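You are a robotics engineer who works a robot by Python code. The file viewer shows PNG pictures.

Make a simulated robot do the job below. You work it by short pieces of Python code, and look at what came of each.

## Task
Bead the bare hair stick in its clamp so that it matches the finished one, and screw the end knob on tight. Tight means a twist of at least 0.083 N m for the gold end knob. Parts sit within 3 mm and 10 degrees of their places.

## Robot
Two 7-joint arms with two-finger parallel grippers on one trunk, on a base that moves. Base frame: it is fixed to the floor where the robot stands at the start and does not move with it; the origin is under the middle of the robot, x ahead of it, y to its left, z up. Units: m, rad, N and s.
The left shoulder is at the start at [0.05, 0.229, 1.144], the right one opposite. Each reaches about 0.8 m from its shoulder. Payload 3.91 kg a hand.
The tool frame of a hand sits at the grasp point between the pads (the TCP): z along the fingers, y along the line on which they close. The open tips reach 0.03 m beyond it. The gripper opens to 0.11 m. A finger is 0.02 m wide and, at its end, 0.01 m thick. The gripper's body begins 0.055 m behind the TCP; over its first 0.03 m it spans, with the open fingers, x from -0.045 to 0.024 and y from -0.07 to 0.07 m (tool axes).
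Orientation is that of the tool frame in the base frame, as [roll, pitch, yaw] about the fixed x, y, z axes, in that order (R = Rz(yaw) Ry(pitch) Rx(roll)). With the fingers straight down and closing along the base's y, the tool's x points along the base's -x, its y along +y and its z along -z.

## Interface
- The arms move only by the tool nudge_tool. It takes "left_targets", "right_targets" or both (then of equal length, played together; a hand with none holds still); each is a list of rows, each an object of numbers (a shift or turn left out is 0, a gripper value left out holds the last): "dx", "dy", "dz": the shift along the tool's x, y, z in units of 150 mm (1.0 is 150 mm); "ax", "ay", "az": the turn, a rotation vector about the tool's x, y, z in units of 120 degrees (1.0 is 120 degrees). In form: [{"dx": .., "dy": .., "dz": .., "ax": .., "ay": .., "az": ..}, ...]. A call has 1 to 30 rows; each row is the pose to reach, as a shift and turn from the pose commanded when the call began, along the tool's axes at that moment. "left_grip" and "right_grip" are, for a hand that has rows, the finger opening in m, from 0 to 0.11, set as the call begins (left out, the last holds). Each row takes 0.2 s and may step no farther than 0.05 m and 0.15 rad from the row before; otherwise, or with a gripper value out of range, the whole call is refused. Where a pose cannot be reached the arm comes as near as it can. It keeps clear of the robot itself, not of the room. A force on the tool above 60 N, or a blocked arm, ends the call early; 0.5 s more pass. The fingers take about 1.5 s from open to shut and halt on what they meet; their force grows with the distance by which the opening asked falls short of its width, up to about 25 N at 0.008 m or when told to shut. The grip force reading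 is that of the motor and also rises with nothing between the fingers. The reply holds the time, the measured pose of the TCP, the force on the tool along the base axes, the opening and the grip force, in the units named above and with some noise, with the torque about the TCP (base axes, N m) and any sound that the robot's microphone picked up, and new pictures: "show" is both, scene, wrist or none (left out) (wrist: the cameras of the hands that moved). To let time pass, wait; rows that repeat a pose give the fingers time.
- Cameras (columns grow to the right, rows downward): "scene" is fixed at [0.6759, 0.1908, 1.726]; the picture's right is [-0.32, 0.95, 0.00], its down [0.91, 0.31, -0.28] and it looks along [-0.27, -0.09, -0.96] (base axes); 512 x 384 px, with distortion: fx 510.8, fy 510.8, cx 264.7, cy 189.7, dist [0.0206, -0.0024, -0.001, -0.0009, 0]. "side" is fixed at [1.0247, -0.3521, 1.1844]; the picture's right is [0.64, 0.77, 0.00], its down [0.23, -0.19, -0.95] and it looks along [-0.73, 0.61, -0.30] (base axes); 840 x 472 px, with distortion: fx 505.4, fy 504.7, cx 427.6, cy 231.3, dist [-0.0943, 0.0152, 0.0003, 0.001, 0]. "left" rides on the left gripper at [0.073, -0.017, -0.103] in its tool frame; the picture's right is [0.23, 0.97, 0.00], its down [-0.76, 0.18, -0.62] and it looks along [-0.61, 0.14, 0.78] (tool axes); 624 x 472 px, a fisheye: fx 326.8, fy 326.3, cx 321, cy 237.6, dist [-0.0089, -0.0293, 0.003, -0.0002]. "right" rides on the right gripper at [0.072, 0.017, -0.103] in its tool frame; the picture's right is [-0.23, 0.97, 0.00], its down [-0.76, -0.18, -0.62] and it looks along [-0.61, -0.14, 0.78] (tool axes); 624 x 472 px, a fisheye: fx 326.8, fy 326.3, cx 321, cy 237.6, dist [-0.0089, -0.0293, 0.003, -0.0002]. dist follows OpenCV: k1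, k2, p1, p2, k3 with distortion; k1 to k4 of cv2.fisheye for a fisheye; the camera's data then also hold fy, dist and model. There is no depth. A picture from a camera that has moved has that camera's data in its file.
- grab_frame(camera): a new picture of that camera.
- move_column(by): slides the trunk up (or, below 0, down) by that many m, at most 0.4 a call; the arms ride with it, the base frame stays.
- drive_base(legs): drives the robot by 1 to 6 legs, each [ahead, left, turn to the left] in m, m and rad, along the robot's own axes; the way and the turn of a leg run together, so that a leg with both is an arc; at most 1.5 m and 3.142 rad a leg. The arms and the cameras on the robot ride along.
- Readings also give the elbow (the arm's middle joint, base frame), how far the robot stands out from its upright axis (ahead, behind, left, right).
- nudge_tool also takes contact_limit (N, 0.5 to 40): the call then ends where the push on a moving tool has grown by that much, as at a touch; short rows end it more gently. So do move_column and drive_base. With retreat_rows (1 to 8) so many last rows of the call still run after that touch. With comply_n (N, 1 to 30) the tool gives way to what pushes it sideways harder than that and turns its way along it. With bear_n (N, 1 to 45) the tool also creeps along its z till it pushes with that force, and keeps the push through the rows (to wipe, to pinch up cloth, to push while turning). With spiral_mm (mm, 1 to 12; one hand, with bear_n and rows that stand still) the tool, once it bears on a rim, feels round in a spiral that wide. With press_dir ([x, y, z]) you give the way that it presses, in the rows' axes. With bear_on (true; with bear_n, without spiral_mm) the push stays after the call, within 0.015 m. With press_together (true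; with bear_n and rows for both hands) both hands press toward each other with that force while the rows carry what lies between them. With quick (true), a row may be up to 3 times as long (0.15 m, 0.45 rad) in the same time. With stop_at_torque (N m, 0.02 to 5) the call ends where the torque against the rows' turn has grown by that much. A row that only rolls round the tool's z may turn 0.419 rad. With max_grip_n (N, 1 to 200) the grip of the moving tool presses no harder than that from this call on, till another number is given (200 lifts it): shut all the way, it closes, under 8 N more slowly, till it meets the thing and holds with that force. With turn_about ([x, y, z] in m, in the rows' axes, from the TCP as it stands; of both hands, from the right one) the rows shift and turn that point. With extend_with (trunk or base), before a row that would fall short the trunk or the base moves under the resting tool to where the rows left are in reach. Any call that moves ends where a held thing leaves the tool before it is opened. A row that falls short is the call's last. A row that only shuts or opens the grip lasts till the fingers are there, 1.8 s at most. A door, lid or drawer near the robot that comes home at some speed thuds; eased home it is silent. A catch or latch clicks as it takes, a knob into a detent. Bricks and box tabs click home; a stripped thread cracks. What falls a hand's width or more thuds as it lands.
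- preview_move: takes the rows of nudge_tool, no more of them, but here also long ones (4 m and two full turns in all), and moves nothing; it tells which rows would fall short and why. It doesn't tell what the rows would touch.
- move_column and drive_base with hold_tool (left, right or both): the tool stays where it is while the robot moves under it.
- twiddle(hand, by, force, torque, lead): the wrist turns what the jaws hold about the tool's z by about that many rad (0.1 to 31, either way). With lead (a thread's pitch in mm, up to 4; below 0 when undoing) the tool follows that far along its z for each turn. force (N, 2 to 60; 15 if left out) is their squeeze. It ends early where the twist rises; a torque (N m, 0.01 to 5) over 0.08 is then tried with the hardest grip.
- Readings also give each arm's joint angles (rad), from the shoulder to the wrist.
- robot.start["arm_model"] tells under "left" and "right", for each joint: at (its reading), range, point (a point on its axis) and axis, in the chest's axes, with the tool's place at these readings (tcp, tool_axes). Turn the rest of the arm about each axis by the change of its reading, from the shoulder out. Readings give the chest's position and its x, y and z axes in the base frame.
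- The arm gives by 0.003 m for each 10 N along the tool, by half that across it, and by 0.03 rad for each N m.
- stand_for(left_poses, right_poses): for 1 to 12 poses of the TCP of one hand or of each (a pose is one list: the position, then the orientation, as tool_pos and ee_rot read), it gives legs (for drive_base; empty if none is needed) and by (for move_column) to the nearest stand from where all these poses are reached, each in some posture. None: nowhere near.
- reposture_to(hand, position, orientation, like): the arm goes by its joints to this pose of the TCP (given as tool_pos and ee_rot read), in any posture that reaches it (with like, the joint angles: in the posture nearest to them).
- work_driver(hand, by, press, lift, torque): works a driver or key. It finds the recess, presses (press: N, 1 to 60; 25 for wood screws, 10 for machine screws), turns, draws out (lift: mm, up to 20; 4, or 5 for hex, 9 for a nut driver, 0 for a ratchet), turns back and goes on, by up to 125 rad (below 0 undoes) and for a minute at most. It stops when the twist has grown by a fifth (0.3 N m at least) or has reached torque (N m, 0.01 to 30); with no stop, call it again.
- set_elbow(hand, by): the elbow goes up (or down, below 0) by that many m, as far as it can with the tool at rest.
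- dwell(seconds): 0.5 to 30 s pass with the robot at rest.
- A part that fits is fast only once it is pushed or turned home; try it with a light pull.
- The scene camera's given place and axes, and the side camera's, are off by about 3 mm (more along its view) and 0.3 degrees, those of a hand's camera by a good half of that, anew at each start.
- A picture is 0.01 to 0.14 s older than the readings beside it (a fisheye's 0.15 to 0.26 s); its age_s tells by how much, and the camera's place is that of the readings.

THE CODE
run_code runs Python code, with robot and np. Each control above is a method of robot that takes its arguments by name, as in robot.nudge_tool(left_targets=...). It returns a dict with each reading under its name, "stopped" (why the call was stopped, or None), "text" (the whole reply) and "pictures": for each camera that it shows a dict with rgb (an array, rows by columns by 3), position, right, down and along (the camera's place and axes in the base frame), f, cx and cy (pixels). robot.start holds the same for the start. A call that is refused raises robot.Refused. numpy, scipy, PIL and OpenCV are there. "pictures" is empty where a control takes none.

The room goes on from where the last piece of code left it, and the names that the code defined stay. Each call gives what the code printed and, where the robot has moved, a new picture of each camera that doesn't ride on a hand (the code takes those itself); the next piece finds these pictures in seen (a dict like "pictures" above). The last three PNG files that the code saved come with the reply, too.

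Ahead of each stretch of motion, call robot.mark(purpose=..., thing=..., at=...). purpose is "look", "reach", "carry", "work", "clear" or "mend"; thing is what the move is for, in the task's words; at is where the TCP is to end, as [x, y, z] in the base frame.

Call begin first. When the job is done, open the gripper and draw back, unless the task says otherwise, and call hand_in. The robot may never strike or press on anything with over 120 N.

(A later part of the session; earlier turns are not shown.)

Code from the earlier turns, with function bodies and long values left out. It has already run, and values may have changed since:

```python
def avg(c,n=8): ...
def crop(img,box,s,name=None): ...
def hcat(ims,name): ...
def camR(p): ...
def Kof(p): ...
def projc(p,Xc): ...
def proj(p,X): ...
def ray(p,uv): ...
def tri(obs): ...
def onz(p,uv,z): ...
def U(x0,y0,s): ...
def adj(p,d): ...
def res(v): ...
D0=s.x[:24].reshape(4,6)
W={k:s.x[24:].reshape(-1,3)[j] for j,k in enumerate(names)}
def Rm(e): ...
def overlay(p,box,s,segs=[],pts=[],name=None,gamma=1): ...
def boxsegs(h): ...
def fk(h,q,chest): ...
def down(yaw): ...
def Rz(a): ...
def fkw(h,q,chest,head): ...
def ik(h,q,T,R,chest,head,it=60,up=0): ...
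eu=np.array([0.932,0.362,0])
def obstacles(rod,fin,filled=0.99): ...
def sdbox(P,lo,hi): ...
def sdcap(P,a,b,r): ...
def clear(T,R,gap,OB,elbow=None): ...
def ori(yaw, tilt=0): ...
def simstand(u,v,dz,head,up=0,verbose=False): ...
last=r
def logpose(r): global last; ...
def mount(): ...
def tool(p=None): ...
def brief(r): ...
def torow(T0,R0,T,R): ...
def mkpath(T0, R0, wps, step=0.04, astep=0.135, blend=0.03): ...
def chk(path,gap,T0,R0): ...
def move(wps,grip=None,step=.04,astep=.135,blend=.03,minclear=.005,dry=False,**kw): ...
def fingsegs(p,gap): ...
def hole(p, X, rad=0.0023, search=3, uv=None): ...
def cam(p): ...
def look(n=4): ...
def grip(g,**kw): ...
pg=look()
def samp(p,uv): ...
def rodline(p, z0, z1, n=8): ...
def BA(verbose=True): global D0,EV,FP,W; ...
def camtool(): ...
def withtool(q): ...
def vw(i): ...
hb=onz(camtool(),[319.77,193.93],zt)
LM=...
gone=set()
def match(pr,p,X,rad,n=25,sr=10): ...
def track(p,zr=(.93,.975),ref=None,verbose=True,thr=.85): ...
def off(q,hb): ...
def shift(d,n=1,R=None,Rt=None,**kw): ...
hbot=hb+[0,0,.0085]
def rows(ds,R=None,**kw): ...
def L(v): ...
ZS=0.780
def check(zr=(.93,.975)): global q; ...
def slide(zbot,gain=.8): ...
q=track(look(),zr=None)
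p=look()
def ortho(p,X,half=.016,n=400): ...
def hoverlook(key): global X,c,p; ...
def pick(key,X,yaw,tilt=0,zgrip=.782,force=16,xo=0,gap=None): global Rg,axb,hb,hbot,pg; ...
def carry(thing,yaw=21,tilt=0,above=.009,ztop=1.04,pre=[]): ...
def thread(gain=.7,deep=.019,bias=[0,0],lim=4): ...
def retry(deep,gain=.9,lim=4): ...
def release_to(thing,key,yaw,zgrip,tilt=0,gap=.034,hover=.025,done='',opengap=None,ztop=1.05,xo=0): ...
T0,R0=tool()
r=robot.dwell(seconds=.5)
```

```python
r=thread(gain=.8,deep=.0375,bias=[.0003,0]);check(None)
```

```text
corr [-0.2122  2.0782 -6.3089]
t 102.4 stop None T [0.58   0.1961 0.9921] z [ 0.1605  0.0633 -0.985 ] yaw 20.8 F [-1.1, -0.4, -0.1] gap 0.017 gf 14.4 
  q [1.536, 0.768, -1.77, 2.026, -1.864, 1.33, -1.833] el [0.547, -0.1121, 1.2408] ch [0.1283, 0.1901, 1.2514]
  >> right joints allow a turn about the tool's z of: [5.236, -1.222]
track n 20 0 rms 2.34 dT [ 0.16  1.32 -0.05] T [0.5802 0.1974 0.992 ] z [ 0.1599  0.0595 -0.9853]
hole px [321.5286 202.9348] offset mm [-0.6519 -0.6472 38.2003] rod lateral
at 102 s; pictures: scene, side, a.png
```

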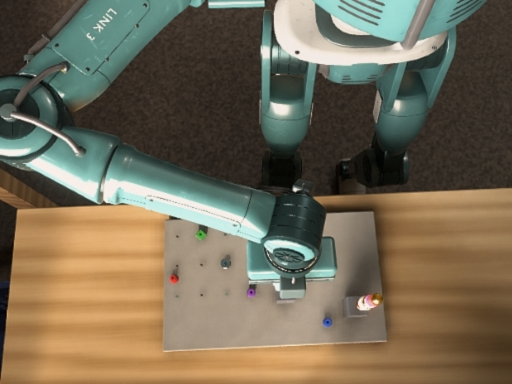

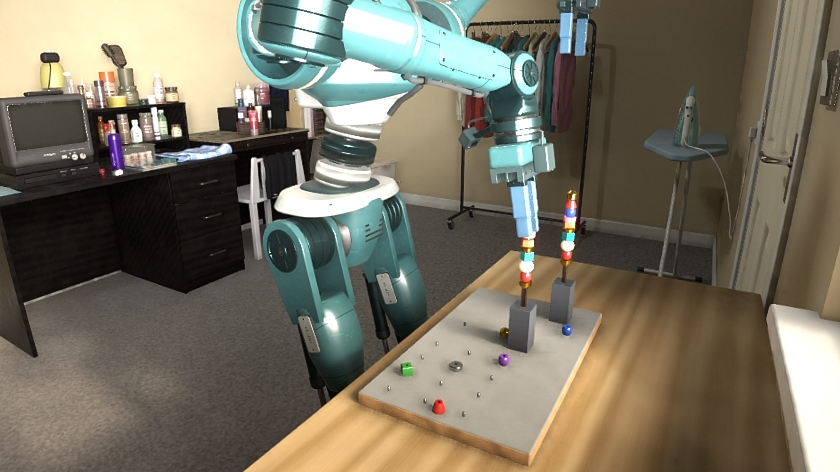

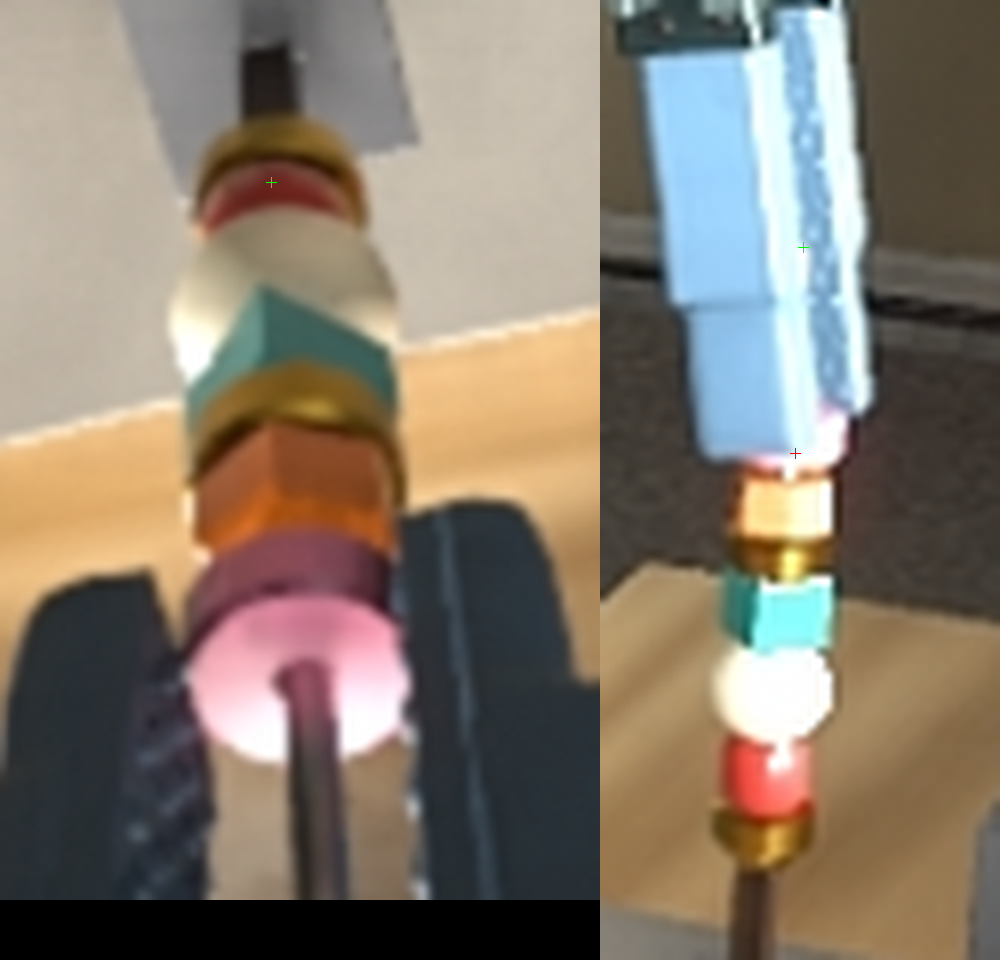

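```python
OB=obstacles(W['tip'],W['knobF'],filled=.965)
ch=np.array(last['chest position']);hd=np.arctan2(last['chest axes'][0][1],last['chest axes'][0][0]);q0=np.array(last['right_joint angles'])
out=[]
for yaw in range(-240,61,5):
    best=[]
    for tilt in range(-30,31,2):
        for xo in (-.004,0,.004):
            R=ori(yaw,tilt);G=np.r_[W['blue'][:2],.783]-R@[xo,0,.03]
            cs=[clear(G-R[:,2]*s,R,.026,OB) for s in (0,.03,.06,.1,.15)]
            best.append((min(cs),tilt,xo))
    b=max(best);R=ori(yaw,b[1]);G=np.r_[W['blue'][:2],.783]-R@[b[2],0,.03]
    if b[0][0]>.008:print(yaw,b,[clear(G,R,.026,OB,np.array(e)) for e in ([.54,.02,1.13],[.56,.06,1.19])])
```

```text
-225 ((0.0102, 'body'), 20, 0.004) [(0.0065, 'fore'), (0.0102, 'body')]
-220 ((0.014, 'body'), 14, 0) [(0.001, 'fore'), (0.0135, 'fore')]
-215 ((0.0169, 'body'), 12, -0.004) [(0.0014, 'fore'), (0.0151, 'fore')]
-210 ((0.0196, 'body'), 30, 0) [(0.0196, 'body'), (0.0196, 'body')]
-205 ((0.022, 'tip'), 30, -0.004) [(0.022, 'tip'), (0.022, 'tip')]
-200 ((0.0205, 'tip'), 30, -0.004) [(0.0205, 'tip'), (0.0205, 'tip')]
-195 ((0.0188, 'tip'), 30, -0.004) [(0.0188, 'tip'), (0.0188, 'tip')]
-190 ((0.0169, 'tip'), 30, -0.004) [(0.0169, 'tip'), (0.0169, 'tip')]
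-185 ((0.0149, 'tip'), 30, -0.004) [(0.0149, 'tip'), (0.0149, 'tip')]
-180 ((0.013, 'tip'), 30, -0.004) [(0.013, 'tip'), (0.013, 'tip')]
-175 ((0.0113, 'tip'), 30, -0.004) [(0.0113, 'tip'), (0.0113, 'tip')]
-170 ((0.0097, 'tip'), 30, -0.004) [(0.0097, 'tip'), (0.0097, 'tip')]
-165 ((0.0086, 'tip'), 30, -0.004) [(0.0086, 'tip'), (0.0086, 'tip')]
-155 ((0.0081, 'tip'), 30, -0.004) [(0.0081, 'tip'), (0.0081, 'tip')]
-150 ((0.0084, 'tip'), 30, -0.004) [(0.0084, 'tip'), (0.0084, 'tip')]
-95 ((0.0094, 'body'), -6, 0.004) [(-0.0145, 'fore'), (-0.0011, 'fore')]
-90 ((0.0089, 'body'), -6, 0) [(-0.0125, 'fore'), (0.0017, 'fore')]
-85 ((0.011, 'box'), -8, -0.004) [(-0.0134, 'fore'), (0.0003, 'fore')]
-80 ((0.0117, 'cam'), -6, 0.004) [(-0.0128, 'fore'), (0.001, 'fore')]
-75 ((0.0097, 'cam'), -8, 0.004) [(-0.0139, 'fore'), (-0.0013, 'fore')]
-45 ((0.0082, 'body'), -24, 0.004) [(0.0082, 'body'), (0.0082, 'body')]
-40 ((0.0126, 'body'), -26, 0.004) [(0.0126, 'body'), (0.0126, 'body')]
-35 ((0.0161, 'cam'), -30, -0.004) [(0.0161, 'cam'), (0.0161, 'cam')]
-30 ((0.0196, 'body'), -30, 0.004) [(0.0196, 'body'), (0.0196, 'body')]
-25 ((0.0197, 'cam'), -30, 0.004) [(0.0197, 'cam'), (0.0197, 'cam')]
-20 ((0.018, 'cam'), -30, 0.004) [(0.018, 'cam'), (0.018, 'cam')]
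-15 ((0.0163, 'cam'), -30, 0.004) [(0.0163, 'cam'), (0.0163, 'cam')]
-10 ((0.0147, 'cam'), -30, 0.004) [(0.0147, 'cam'), (0.0147, 'cam')]
-5 ((0.013, 'cam'), -30, 0.004) [(0.013, 'cam'), (0.013, 'cam')]
0 ((0.0113, 'cam'), -30, 0.004) [(0.0113, 'cam'), (0.0113, 'cam')]
5 ((0.0097, 'cam'), -30, 0.004) [(0.0097, 'cam'), (0.0097, 'cam')]
10 ((0.0081, 'cam'), -30, 0.004) [(0.0081, 'cam'), (0.0081, 'cam')]
at 102 s; pictures: none, as the robot has not moved
```

```python
T0,R0=tool()
for yaw in (-40,-35,-30,-25):
  for tilt in (-26,-30,-34):
    R=ori(yaw,tilt);xo=-.0065;zg=.7815+(xo+.01)*np.sin(np.radians(-tilt));G=np.r_[W['blue'][:2],zg]-R@[xo,0,.03]
    qq=q0.copy();cs=[];lat=np.array([.7,-.7,0])
    for T in [G+[0,0,.24]+lat*.02,G+[0,0,.16]+lat*.02,G+[0,0,.1]+lat*.015,G+[0,0,.06]+lat*.008,G+[0,0,.03],G]:
        qq,e=ik('right',qq,T,R,ch,hd);el=fkw('right',qq,ch,hd)[2][3];cs.append(clear(T,R,.026,OB,el))
    fo=(sdcap(OB[:,:3],G-R[:,2]*.19,el,.035)-OB[:,3]).min()
    q2,e2=ik('right',qq,W['tip']+[0,0,.03]-R@[xo,0,.033],R,ch,hd)
    print(yaw,tilt,cs,'fore %.3f'%fo,round(e,4),qq.round(2),round(e2,4),q2.round(2))
```

```text
-40 -26 [(0.0565, 'tip'), (0.0336, 'body'), (0.0128, 'body'), (0.0133, 'body'), (0.005, 'cam'), (0.005, 'cam')] fore 0.029 0.0 [ 1.1   0.38 -1.66  1.04 -1.33  1.08 -1.57] 0.0 [ 1.51  0.86 -1.55  1.74 -1.19  1.39 -1.25]
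-40 -30 [(0.0576, 'tip'), (0.0342, 'body'), (0.0129, 'body'), (0.0133, 'body'), (0.014, 'body'), (0.0126, 'body')] fore 0.037 0.0 [ 1.08  0.37 -1.63  0.98 -1.25  1.1  -1.67] 0.0 [ 1.48  0.87 -1.54  1.7  -1.13  1.39 -1.31]
-40 -34 [(0.0587, 'tip'), (0.035, 'body'), (0.0132, 'body'), (0.0133, 'body'), (0.014, 'body'), (0.0125, 'body')] fore 0.045 0.0 [ 1.06  0.36 -1.61  0.91 -1.17  1.14 -1.76] 0.0 [ 1.46  0.88 -1.53  1.67 -1.07  1.39 -1.36]
-35 -26 [(0.0554, 'tip'), (0.0368, 'body'), (0.0151, 'body'), (0.0134, 'cam'), (0.0029, 'cam'), (0.0029, 'cam')] fore 0.029 0.0 [ 1.11  0.35 -1.66  0.99 -1.32  1.13 -1.67] 0.0 [ 1.51  0.84 -1.56  1.71 -1.17  1.43 -1.34]
-35 -30 [(0.0565, 'tip'), (0.0378, 'body'), (0.0155, 'body'), (0.0157, 'body'), (0.014, 'cam'), (0.014, 'cam')] fore 0.036 0.0 [ 1.09  0.34 -1.64  0.92 -1.24  1.16 -1.76] 0.0 [ 1.49  0.84 -1.55  1.67 -1.11  1.43 -1.39]
-35 -34 [(0.0576, 'tip'), (0.0389, 'body'), (0.0161, 'body'), (0.0157, 'body'), (0.0162, 'tip'), (0.016, 'tip')] fore 0.043 0.0 [ 1.07  0.32 -1.62  0.84 -1.16  1.2  -1.85] 0.0 [ 1.46  0.85 -1.53  1.63 -1.05  1.44 -1.44]
-30 -26 [(0.0543, 'tip'), (0.0398, 'body'), (0.0171, 'body'), (0.0116, 'cam'), (0.0009, 'cam'), (0.0009, 'cam')] fore 0.029 0.0 [ 1.11  0.32 -1.67  0.94 -1.31  1.17 -1.77] 0.0 [ 1.52  0.81 -1.56  1.68 -1.16  1.47 -1.42]
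-30 -30 [(0.0554, 'tip'), (0.0411, 'body'), (0.0178, 'body'), (0.0175, 'body'), (0.0123, 'cam'), (0.0123, 'cam')] fore 0.035 0.0 [ 1.1   0.3  -1.65  0.86 -1.23  1.21 -1.86] 0.0 [ 1.5   0.81 -1.55  1.63 -1.1   1.47 -1.47]
-30 -34 [(0.0566, 'tip'), (0.0422, 'fing'), (0.0193, 'body'), (0.018, 'body'), (0.015, 'tip'), (0.0148, 'tip')] fore 0.039 0.0 [ 1.08  0.27 -1.63  0.76 -1.16  1.26 -1.95] 0.0 [ 1.47  0.81 -1.54  1.59 -1.05  1.49 -1.52]
-25 -26 [(0.0529, 'tip'), (0.0419, 'tip'), (0.0188, 'body'), (0.0098, 'cam'), (-0.001, 'cam'), (-0.001, 'cam')] fore 0.028 0.0 [ 1.12  0.28 -1.68  0.89 -1.3   1.21 -1.86] 0.0 [ 1.52  0.78 -1.57  1.65 -1.15  1.5  -1.5 ]
-25 -30 [(0.054, 'tip'), (0.0424, 'tip'), (0.0206, 'body'), (0.0194, 'body'), (0.0106, 'cam'), (0.0106, 'cam')] fore 0.033 0.0 [ 1.1   0.26 -1.66  0.79 -1.22  1.26 -1.95] 0.0 [ 1.5   0.78 -1.56  1.6  -1.1   1.52 -1.55]
-25 -34 [(0.0552, 'tip'), (0.043, 'tip'), (0.0232, 'body'), (0.0213, 'body'), (0.0137, 'tip'), (0.0135, 'tip')] fore 0.035 0.0 [ 1.09  0.22 -1.64  0.68 -1.15  1.32 -2.04] 0.0 [ 1.48  0.78 -1.55  1.55 -1.04  1.53 -1.6 ]
at 102 s; pictures: none, as the robot has not moved
```

```python
T0,R0=tool()
robot.mark(purpose='clear',thing='pink disc bead',at=L(T0))
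r=grip(.03)
yb,tb,xb=-34,-32,-.0065;zb=.7818+(xb+.01)*np.sin(np.radians(-tb))
R=ori(yb,tb);G=np.r_[W['blue'][:2],zb]-R@[xb,0,.03];lat=np.array([.9,-.43,0])
robot.mark(purpose='reach',thing='blue barrel bead',at=L(G))
r=move([([T0[0],T0[1],1.055],R0),(np.r_[G[:2],1.055]+lat*.035,R),(G+[0,0,.13]+lat*.025,R),(G+[0,0,.028]+lat*.003,R)],blend=.02,step=.035,grip=.028)
r=robot.dwell(seconds=.5)
hoverlook('blue')
overlay(p,(0,0,624,330),2,name='b.png')
```

```text
t 103.0 stop None T [0.58   0.1962 0.992 ] z [ 0.1604  0.0633 -0.985 ] yaw 20.8 F [0.6, -0.6, 0.7] gap 0.0305 gf 0.1 
  q [1.536, 0.768, -1.77, 2.026, -1.864, 1.33, -1.833] el [0.547, -0.1121, 1.2408] ch [0.1283, 0.1901, 1.2514]
  >> right_mean force: [0.18, -0.41, 0.04]
  >> right joints allow a turn about the tool's z of: [5.236, -1.222]
rows 18 clear ((0.0113, 'tip'), 0, np.float64(8.878331096408849e-06), array([ 1.1358,  0.3717, -1.6385,  0.9666, -1.1896,  1.2052, -1.7662]))
t 107.0 stop None T [0.6147 0.279  0.8444] z [-0.4401  0.2985 -0.8469] yaw -33.8 F [-0.5, -0.6, 0.9] gap 0.0271 gf 0.1 
  q [1.14, 0.38, -1.634, 0.99, -1.194, 1.206, -1.752] el [0.5408, -0.0036, 1.1277] ch [0.1283, 0.1901, 1.2511]
  >> right joints allow a turn about the tool's z of: [5.061, -1.222]
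[329.4624 198.3002] [0.6068 0.2853 0.7936]
at 107 s; pictures: scene, side, a.png, b.png
```

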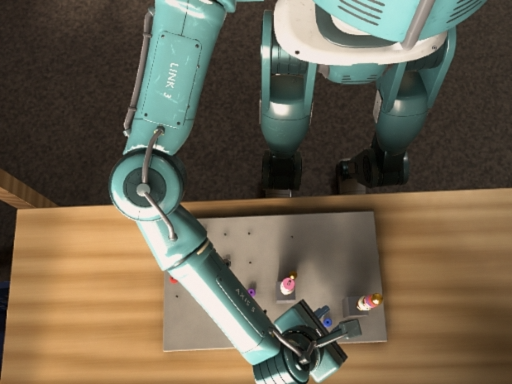

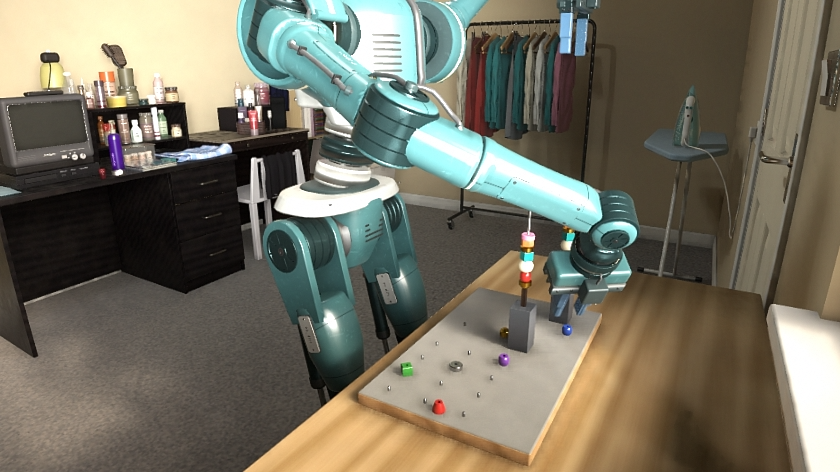

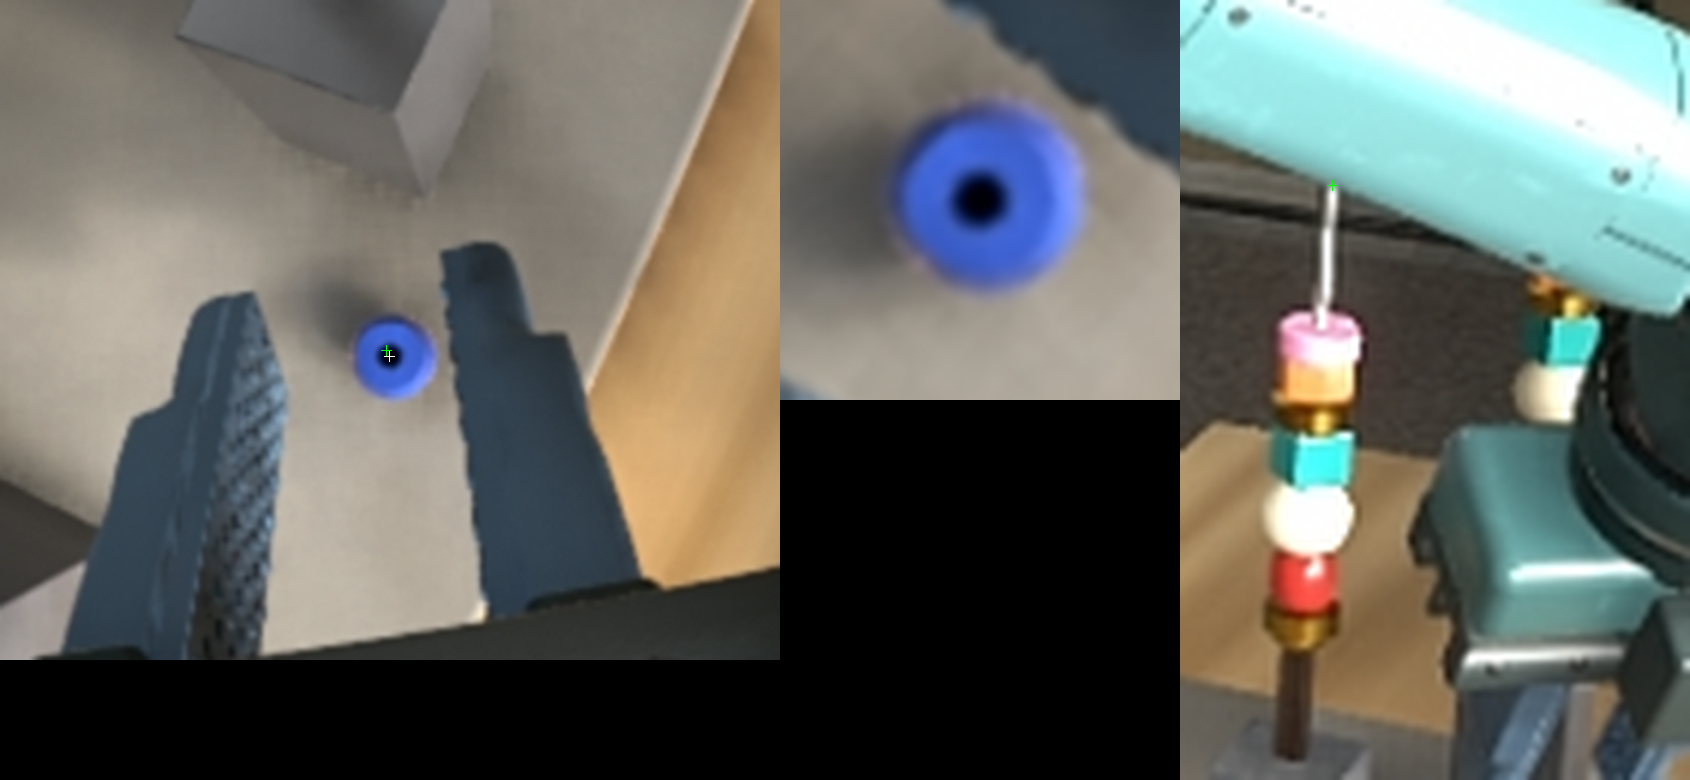

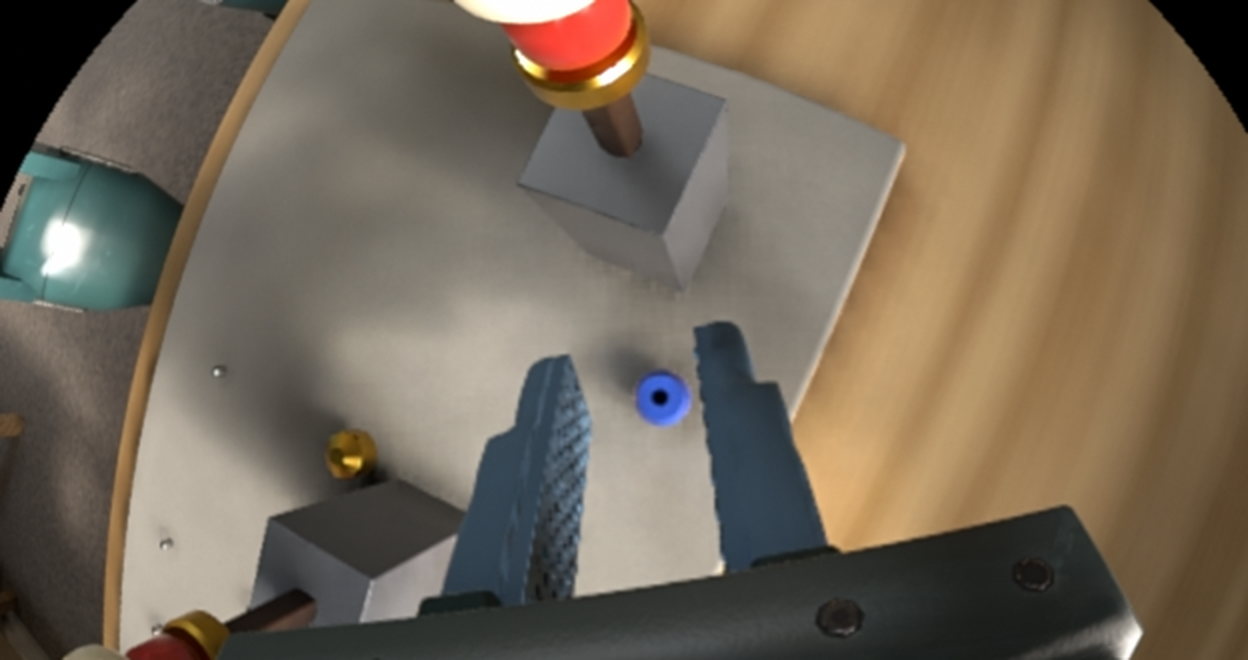

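```python
R=ori(yb,tb);G=np.r_[X[:2],zb]-R@[xb,0,.03]
r=move([(G,R)],contact_limit=4,minclear=.002)
p=look();c=hole(p,W['blue'],search=7);X=onz(p,c,W['blue'][2]);print(G,r['right_tool_pos'],'bead centre in tool',p['R'].T@(X-[0,0,.007]-p['T']))
ps=adj(avg('side',4),D0[1])
hcat([overlay(p,(270,140,390,260),6),overlay(ps,(535,290,605,350),11,fingsegs(p['raw'],.027))],'a.png')
```

```text
rows 2 clear ((0.0165, 'tip'), 0, np.float64(2.0496678343196224e-06), array([ 1.0868,  0.3202, -1.6347,  0.8619, -1.192 ,  1.1903, -1.8308]))
t 109.1 stop None T [0.6154 0.2809 0.8128] z [-0.4378  0.29   -0.851 ] yaw -33.8 F [-0.6, -0.2, -0.5] gap 0.0271 gf 0.0 
  q [1.087, 0.318, -1.634, 0.859, -1.197, 1.194, -1.829] el [0.5347, 0.0168, 1.1115] ch [0.1283, 0.1902, 1.2511]
  >> right joints allow a turn about the tool's z of: [5.061, -1.047]
[0.6154 0.2795 0.8125] [0.6165, 0.2806, 0.812] bead centre in tool [-0.0044  0.0006  0.0281]
at 109 s; pictures: scene, side, a.png
```

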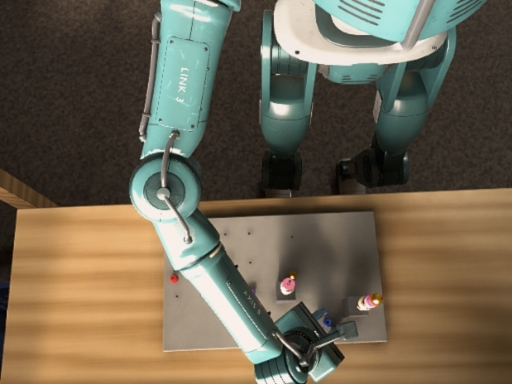

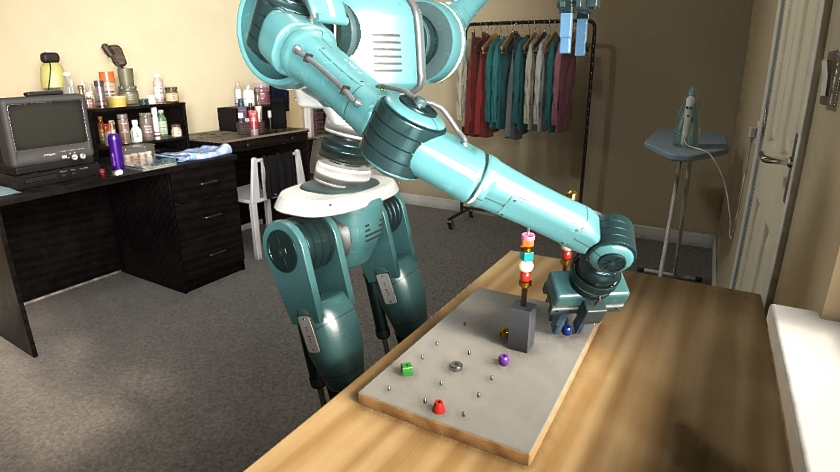

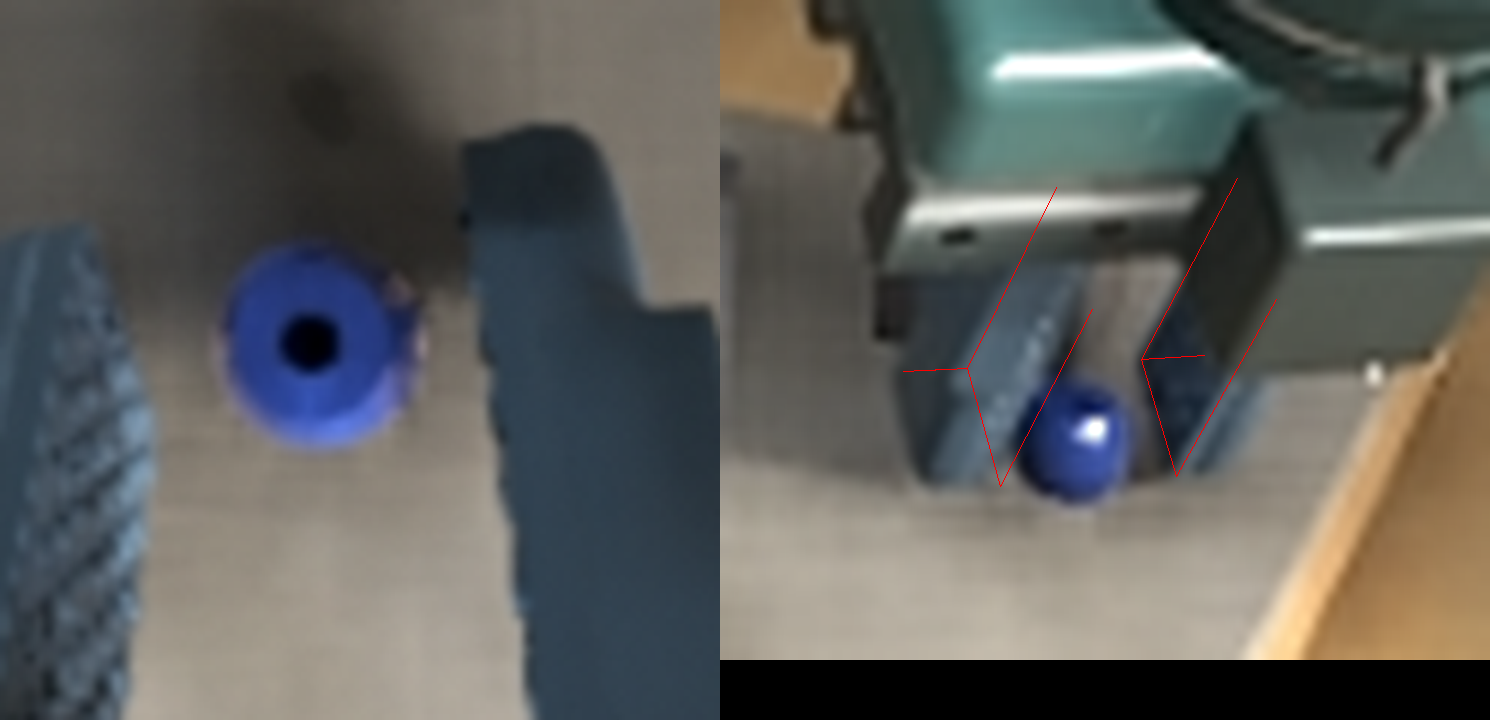

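```python
d=np.array([-.83,.56,0])*.0022+[0,0,-.0006]
r=rows([d]*5,right_grip=0.0,max_grip_n=15)
def held(key,X):
    global pg,Rg,hb,hbot,axb
    pg=look();Rg=pg['R'];axb=Rg.T@[0,0,-1.]
    c=hole(pg,np.r_[X[:2],W[key][2]],search=8)
    hb=Rg.T@(onz(pg,c,W[key][2])-pg['T']);hbot=hb+axb*(W[key][2]-ZS)
    print('hole px',c,'hb',hb,'hbot',hbot,'mid',(hb+hbot)/2);gone.add(key)
held('blue',X)
overlay(pg,(270,140,390,260),6,name='a.png')
```

```text
t 110.3 stop None T [0.6159 0.2815 0.8119] z [-0.4389  0.2906 -0.8502] yaw -33.9 F [-0.6, -0.3, -0.3] gap 0.0147 gf 14.5 
  q [1.087, 0.312, -1.634, 0.853, -1.197, 1.194, -1.829] el [0.5331, 0.0176, 1.1094] ch [0.1283, 0.1901, 1.2511]
  >> right_mean force: [0.1, 0.0, -0.27]
  >> right joints allow a turn about the tool's z of: [5.061, -1.047]
hole px [320.9739 200.5591] hb [-0.0018  0.0002  0.0205] hbot [-0.0089  0.0002  0.032 ] mid [-0.0053  0.0002  0.0262]
at 110 s; pictures: scene, side, a.png
```

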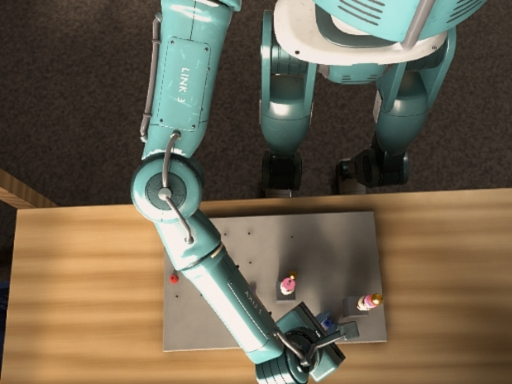

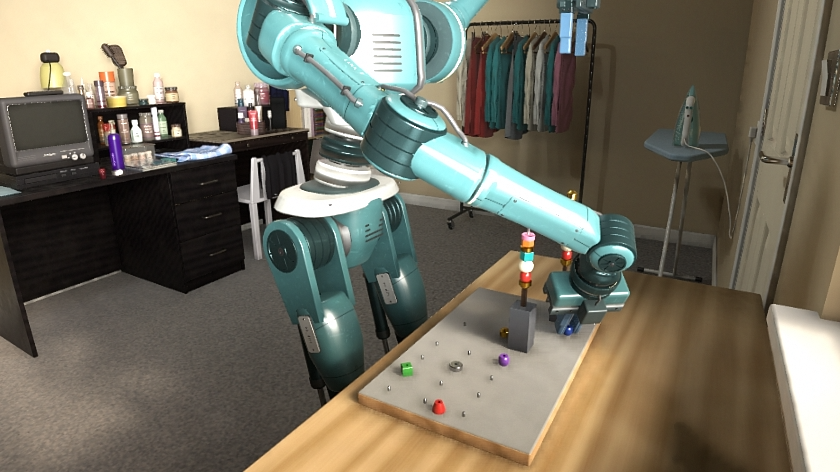

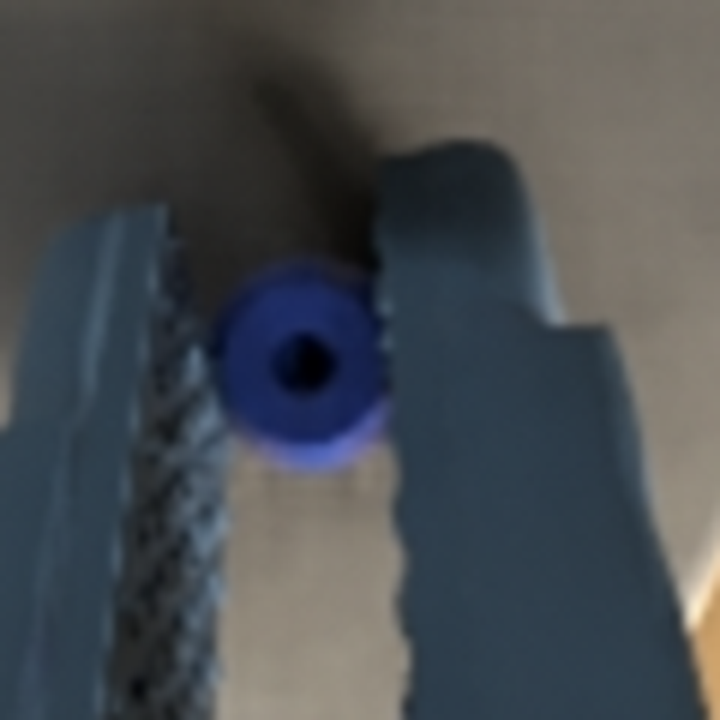

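```python
T0,R0=tool();depth=.03
r=carry('blue barrel bead',yaw=yb,tilt=tb,ztop=1.052,pre=[(T0+[0,0,.02],R0),(T0+lat*.025+[0,0,.11],R0)])
r=robot.dwell(seconds=.5)
def check2(zr=None,thr=.8):
    global q,ps
    q=track(look(),zr=zr,thr=thr);print('offset mm',off(q,hbot)*1000)
    ps=adj(avg('side',6),D0[1])
    B=q['T']+q['R']@hbot
    hcat([overlay(q,(280,160,360,240),10,pts=[(W['tip'],'lime'),(B,'red'),(q['T']+q['R']@hb,'white')]),overlay(ps,(505,185,555,250),12,pts=[(W['tip'],'lime'),(B,'red')])],'a.png')
check2()
overlay(q,(60,0,560,330),3,pts=[(X,'lime') for k,X in LM.items() if k not in gone],name='b.png')
```

```text
rows 10 clear ((0.0099, 'tip'), 9, np.float64(8.841576169513644e-06), array([ 1.4415,  0.8347, -1.5534,  1.6389, -1.1075,  1.4087, -1.4471]))
t 112.7 stop None T [0.5911 0.194  1.035 ] z [-0.4386  0.2989 -0.8475] yaw -34.1 F [-0.4, 0.8, 0.5] gap 0.0147 gf 14.5 
  q [1.454, 0.836, -1.578, 1.644, -1.1, 1.388, -1.449] el [0.5422, -0.1307, 1.2223] ch [0.1285, 0.1902, 1.2511]
  >> right joints allow a turn about the tool's z of: [4.887, -1.571]
track n 7 0 rms 1.76 dT [-1.27 -0.58 -1.45] T [0.5896 0.1934 1.0337] z [-0.4406  0.2976 -0.847 ]
offset mm [ 1.8347 -0.6103 -4.5823]
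at 113 s; pictures: scene, side, a.png, b.png
```

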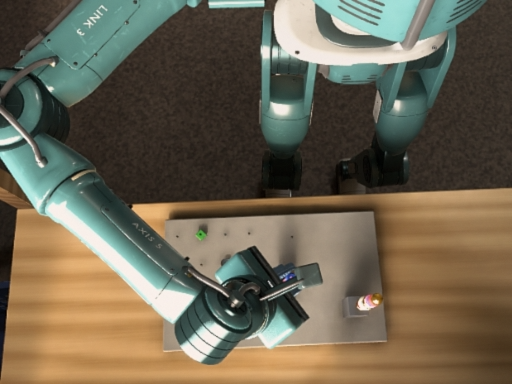

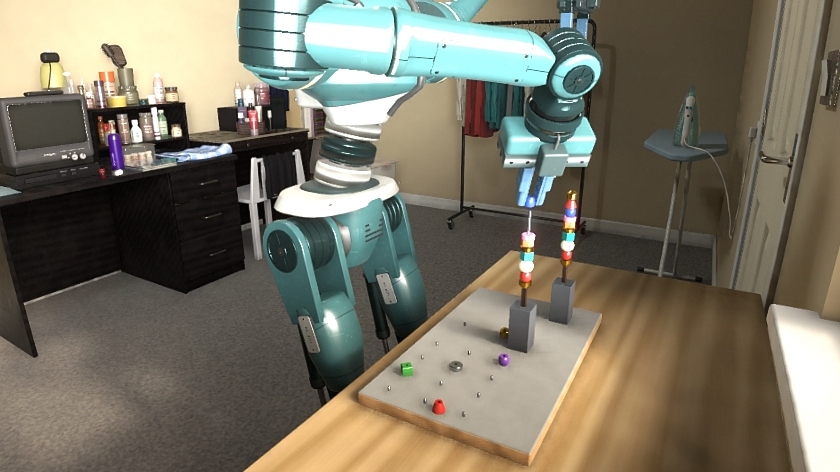

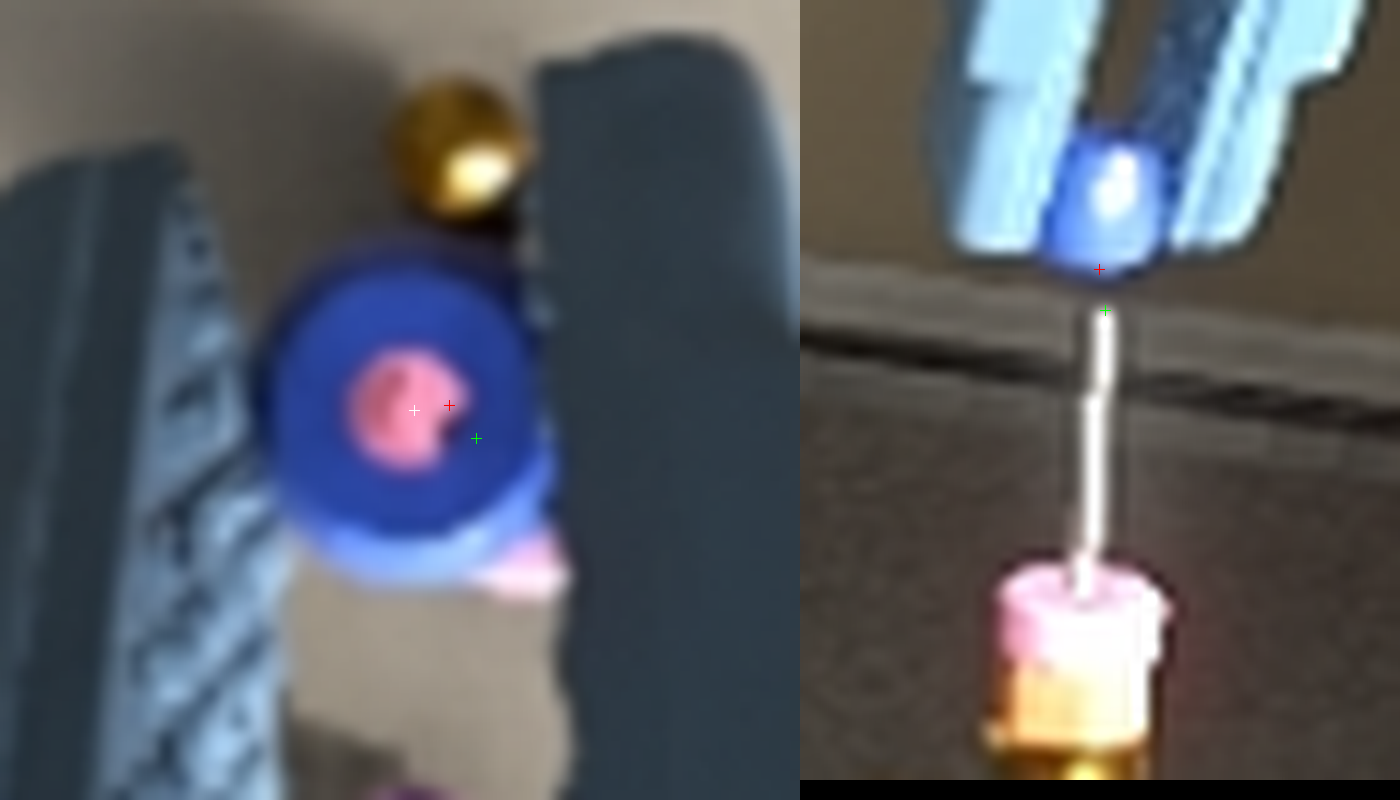

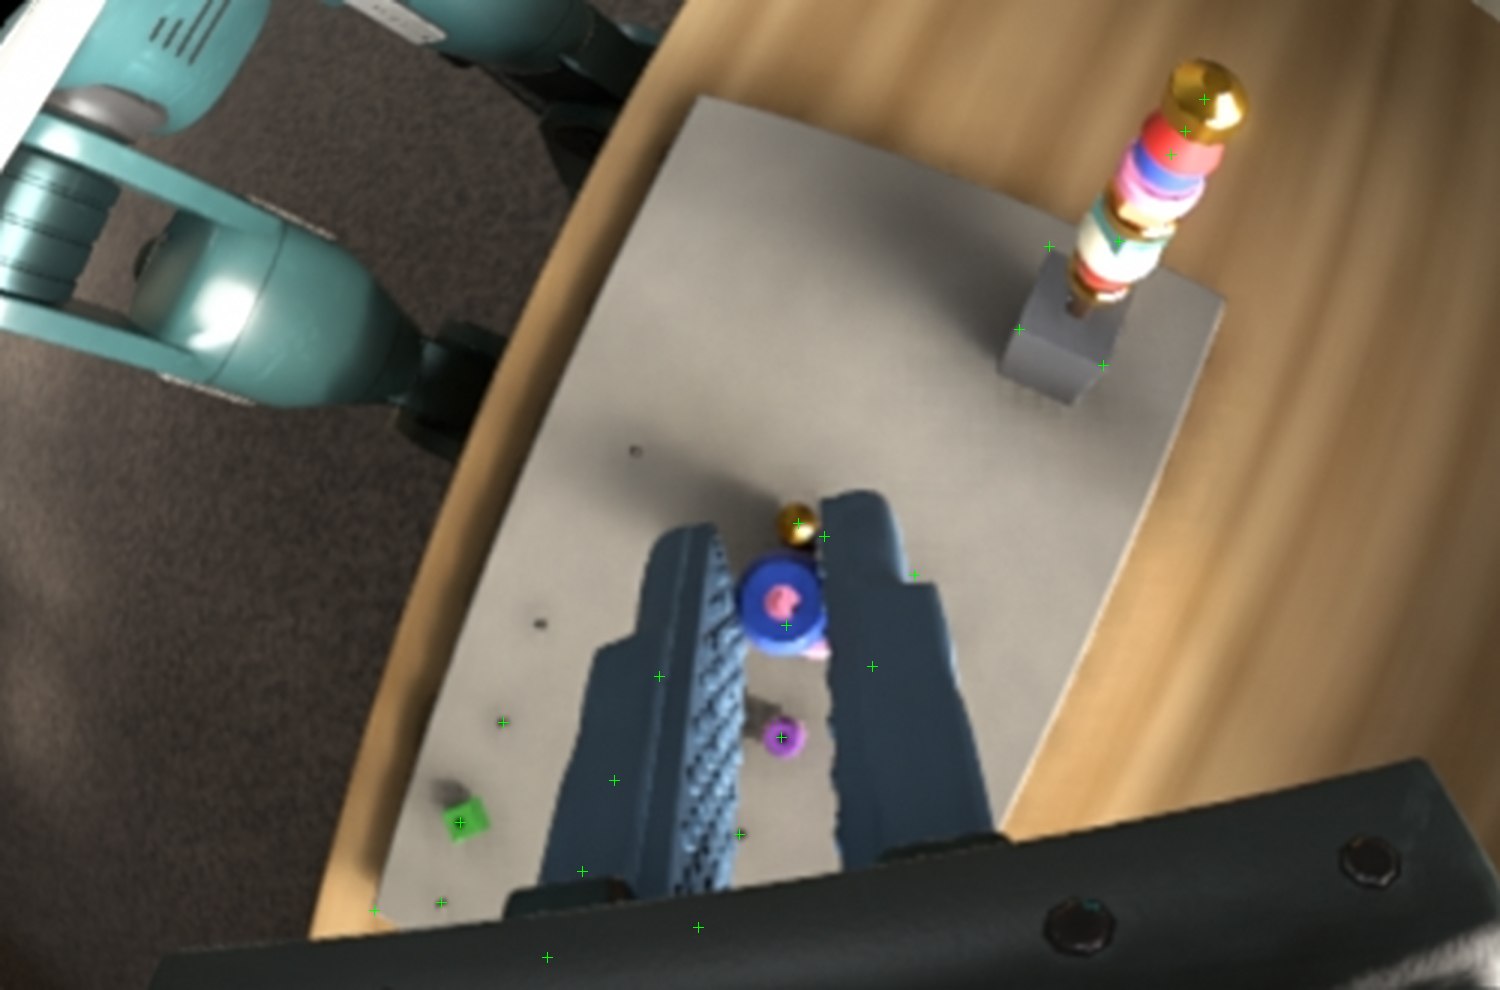

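```python
r=thread(gain=.8,deep=.0285,bias=[0,.0003],lim=3.5);check2()
```

```text
corr [ 1.4678 -0.2483 -4.5823]
t 115.0 stop stopped in row 7 (right hand): the force on the tool changed by as much as was asked; the commanded pose now lies on the row's line, as far along as the tool got T [0.592  0.1918 1.029 ] z [-0.4379  0.2988 -0.8479] yaw -34.2 F [0.0, 0.3, 0.0] gap 0.0147 gf 14.4 
  q [1.44, 0.836, -1.58, 1.632, -1.107, 1.384, -1.464] el [0.5374, -0.1326, 1.2204] ch [0.1282, 0.1901, 1.2511]
  >> right joints allow a turn about the tool's z of: [4.887, -1.571]
  >> stopped in row 7 (right hand): the force on the tool changed by as much as was asked; the commanded pose now lies on the row's line, as far along as the tool got
track n 8 0 rms 3.01 dT [-0.31 -0.25 -1.37] T [0.5917 0.1916 1.0276] z [-0.4379  0.298  -0.8482]
offset mm [-0.3962  1.2067  1.4602]
at 115 s; pictures: scene, side, a.png
```

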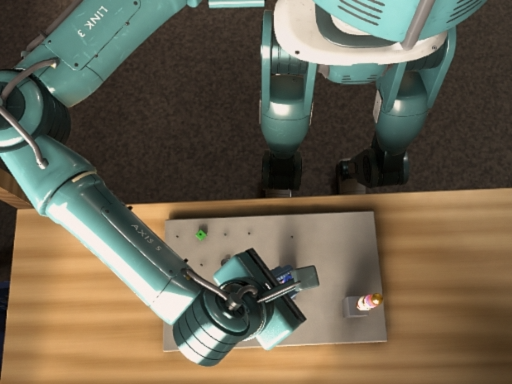

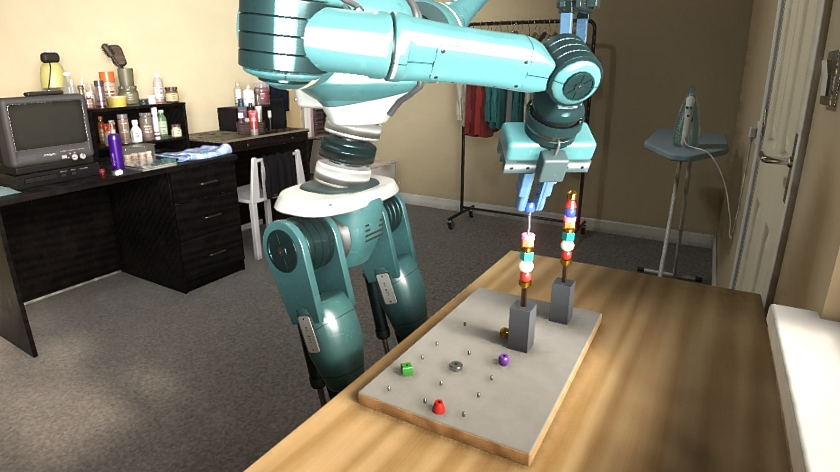

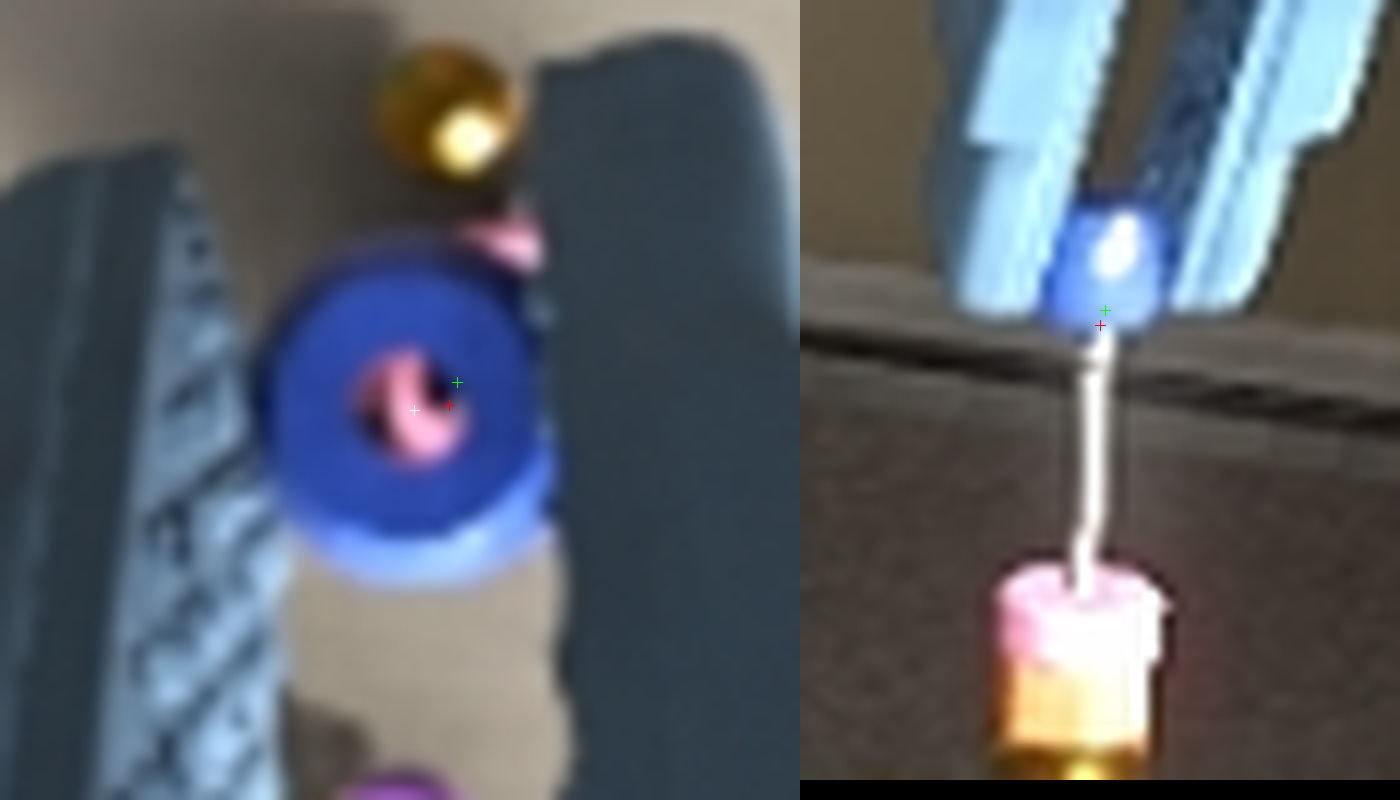

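```python
r=retry(.0285,gain=1.3,lim=4);check2()
```

```text
t 117.4 stop None T [0.5925 0.194  1.0027] z [-0.4376  0.3001 -0.8476] yaw -34.1 F [-0.1, -0.2, -0.2] gap 0.0147 gf 14.6 
  q [1.393, 0.82, -1.592, 1.613, -1.136, 1.346, -1.487] el [0.5397, -0.1291, 1.2115] ch [0.1283, 0.1901, 1.2511]
  >> right joints allow a turn about the tool's z of: [4.887, -1.571]
track n 6 0 rms 3.79 dT [-1.58 -0.41  0.01] T [0.5909 0.1936 1.0027] z [-0.4388  0.3004 -0.8469]
offset mm [ 0.4943 -0.8954 26.3946]
at 117 s; pictures: scene, side, a.png
```

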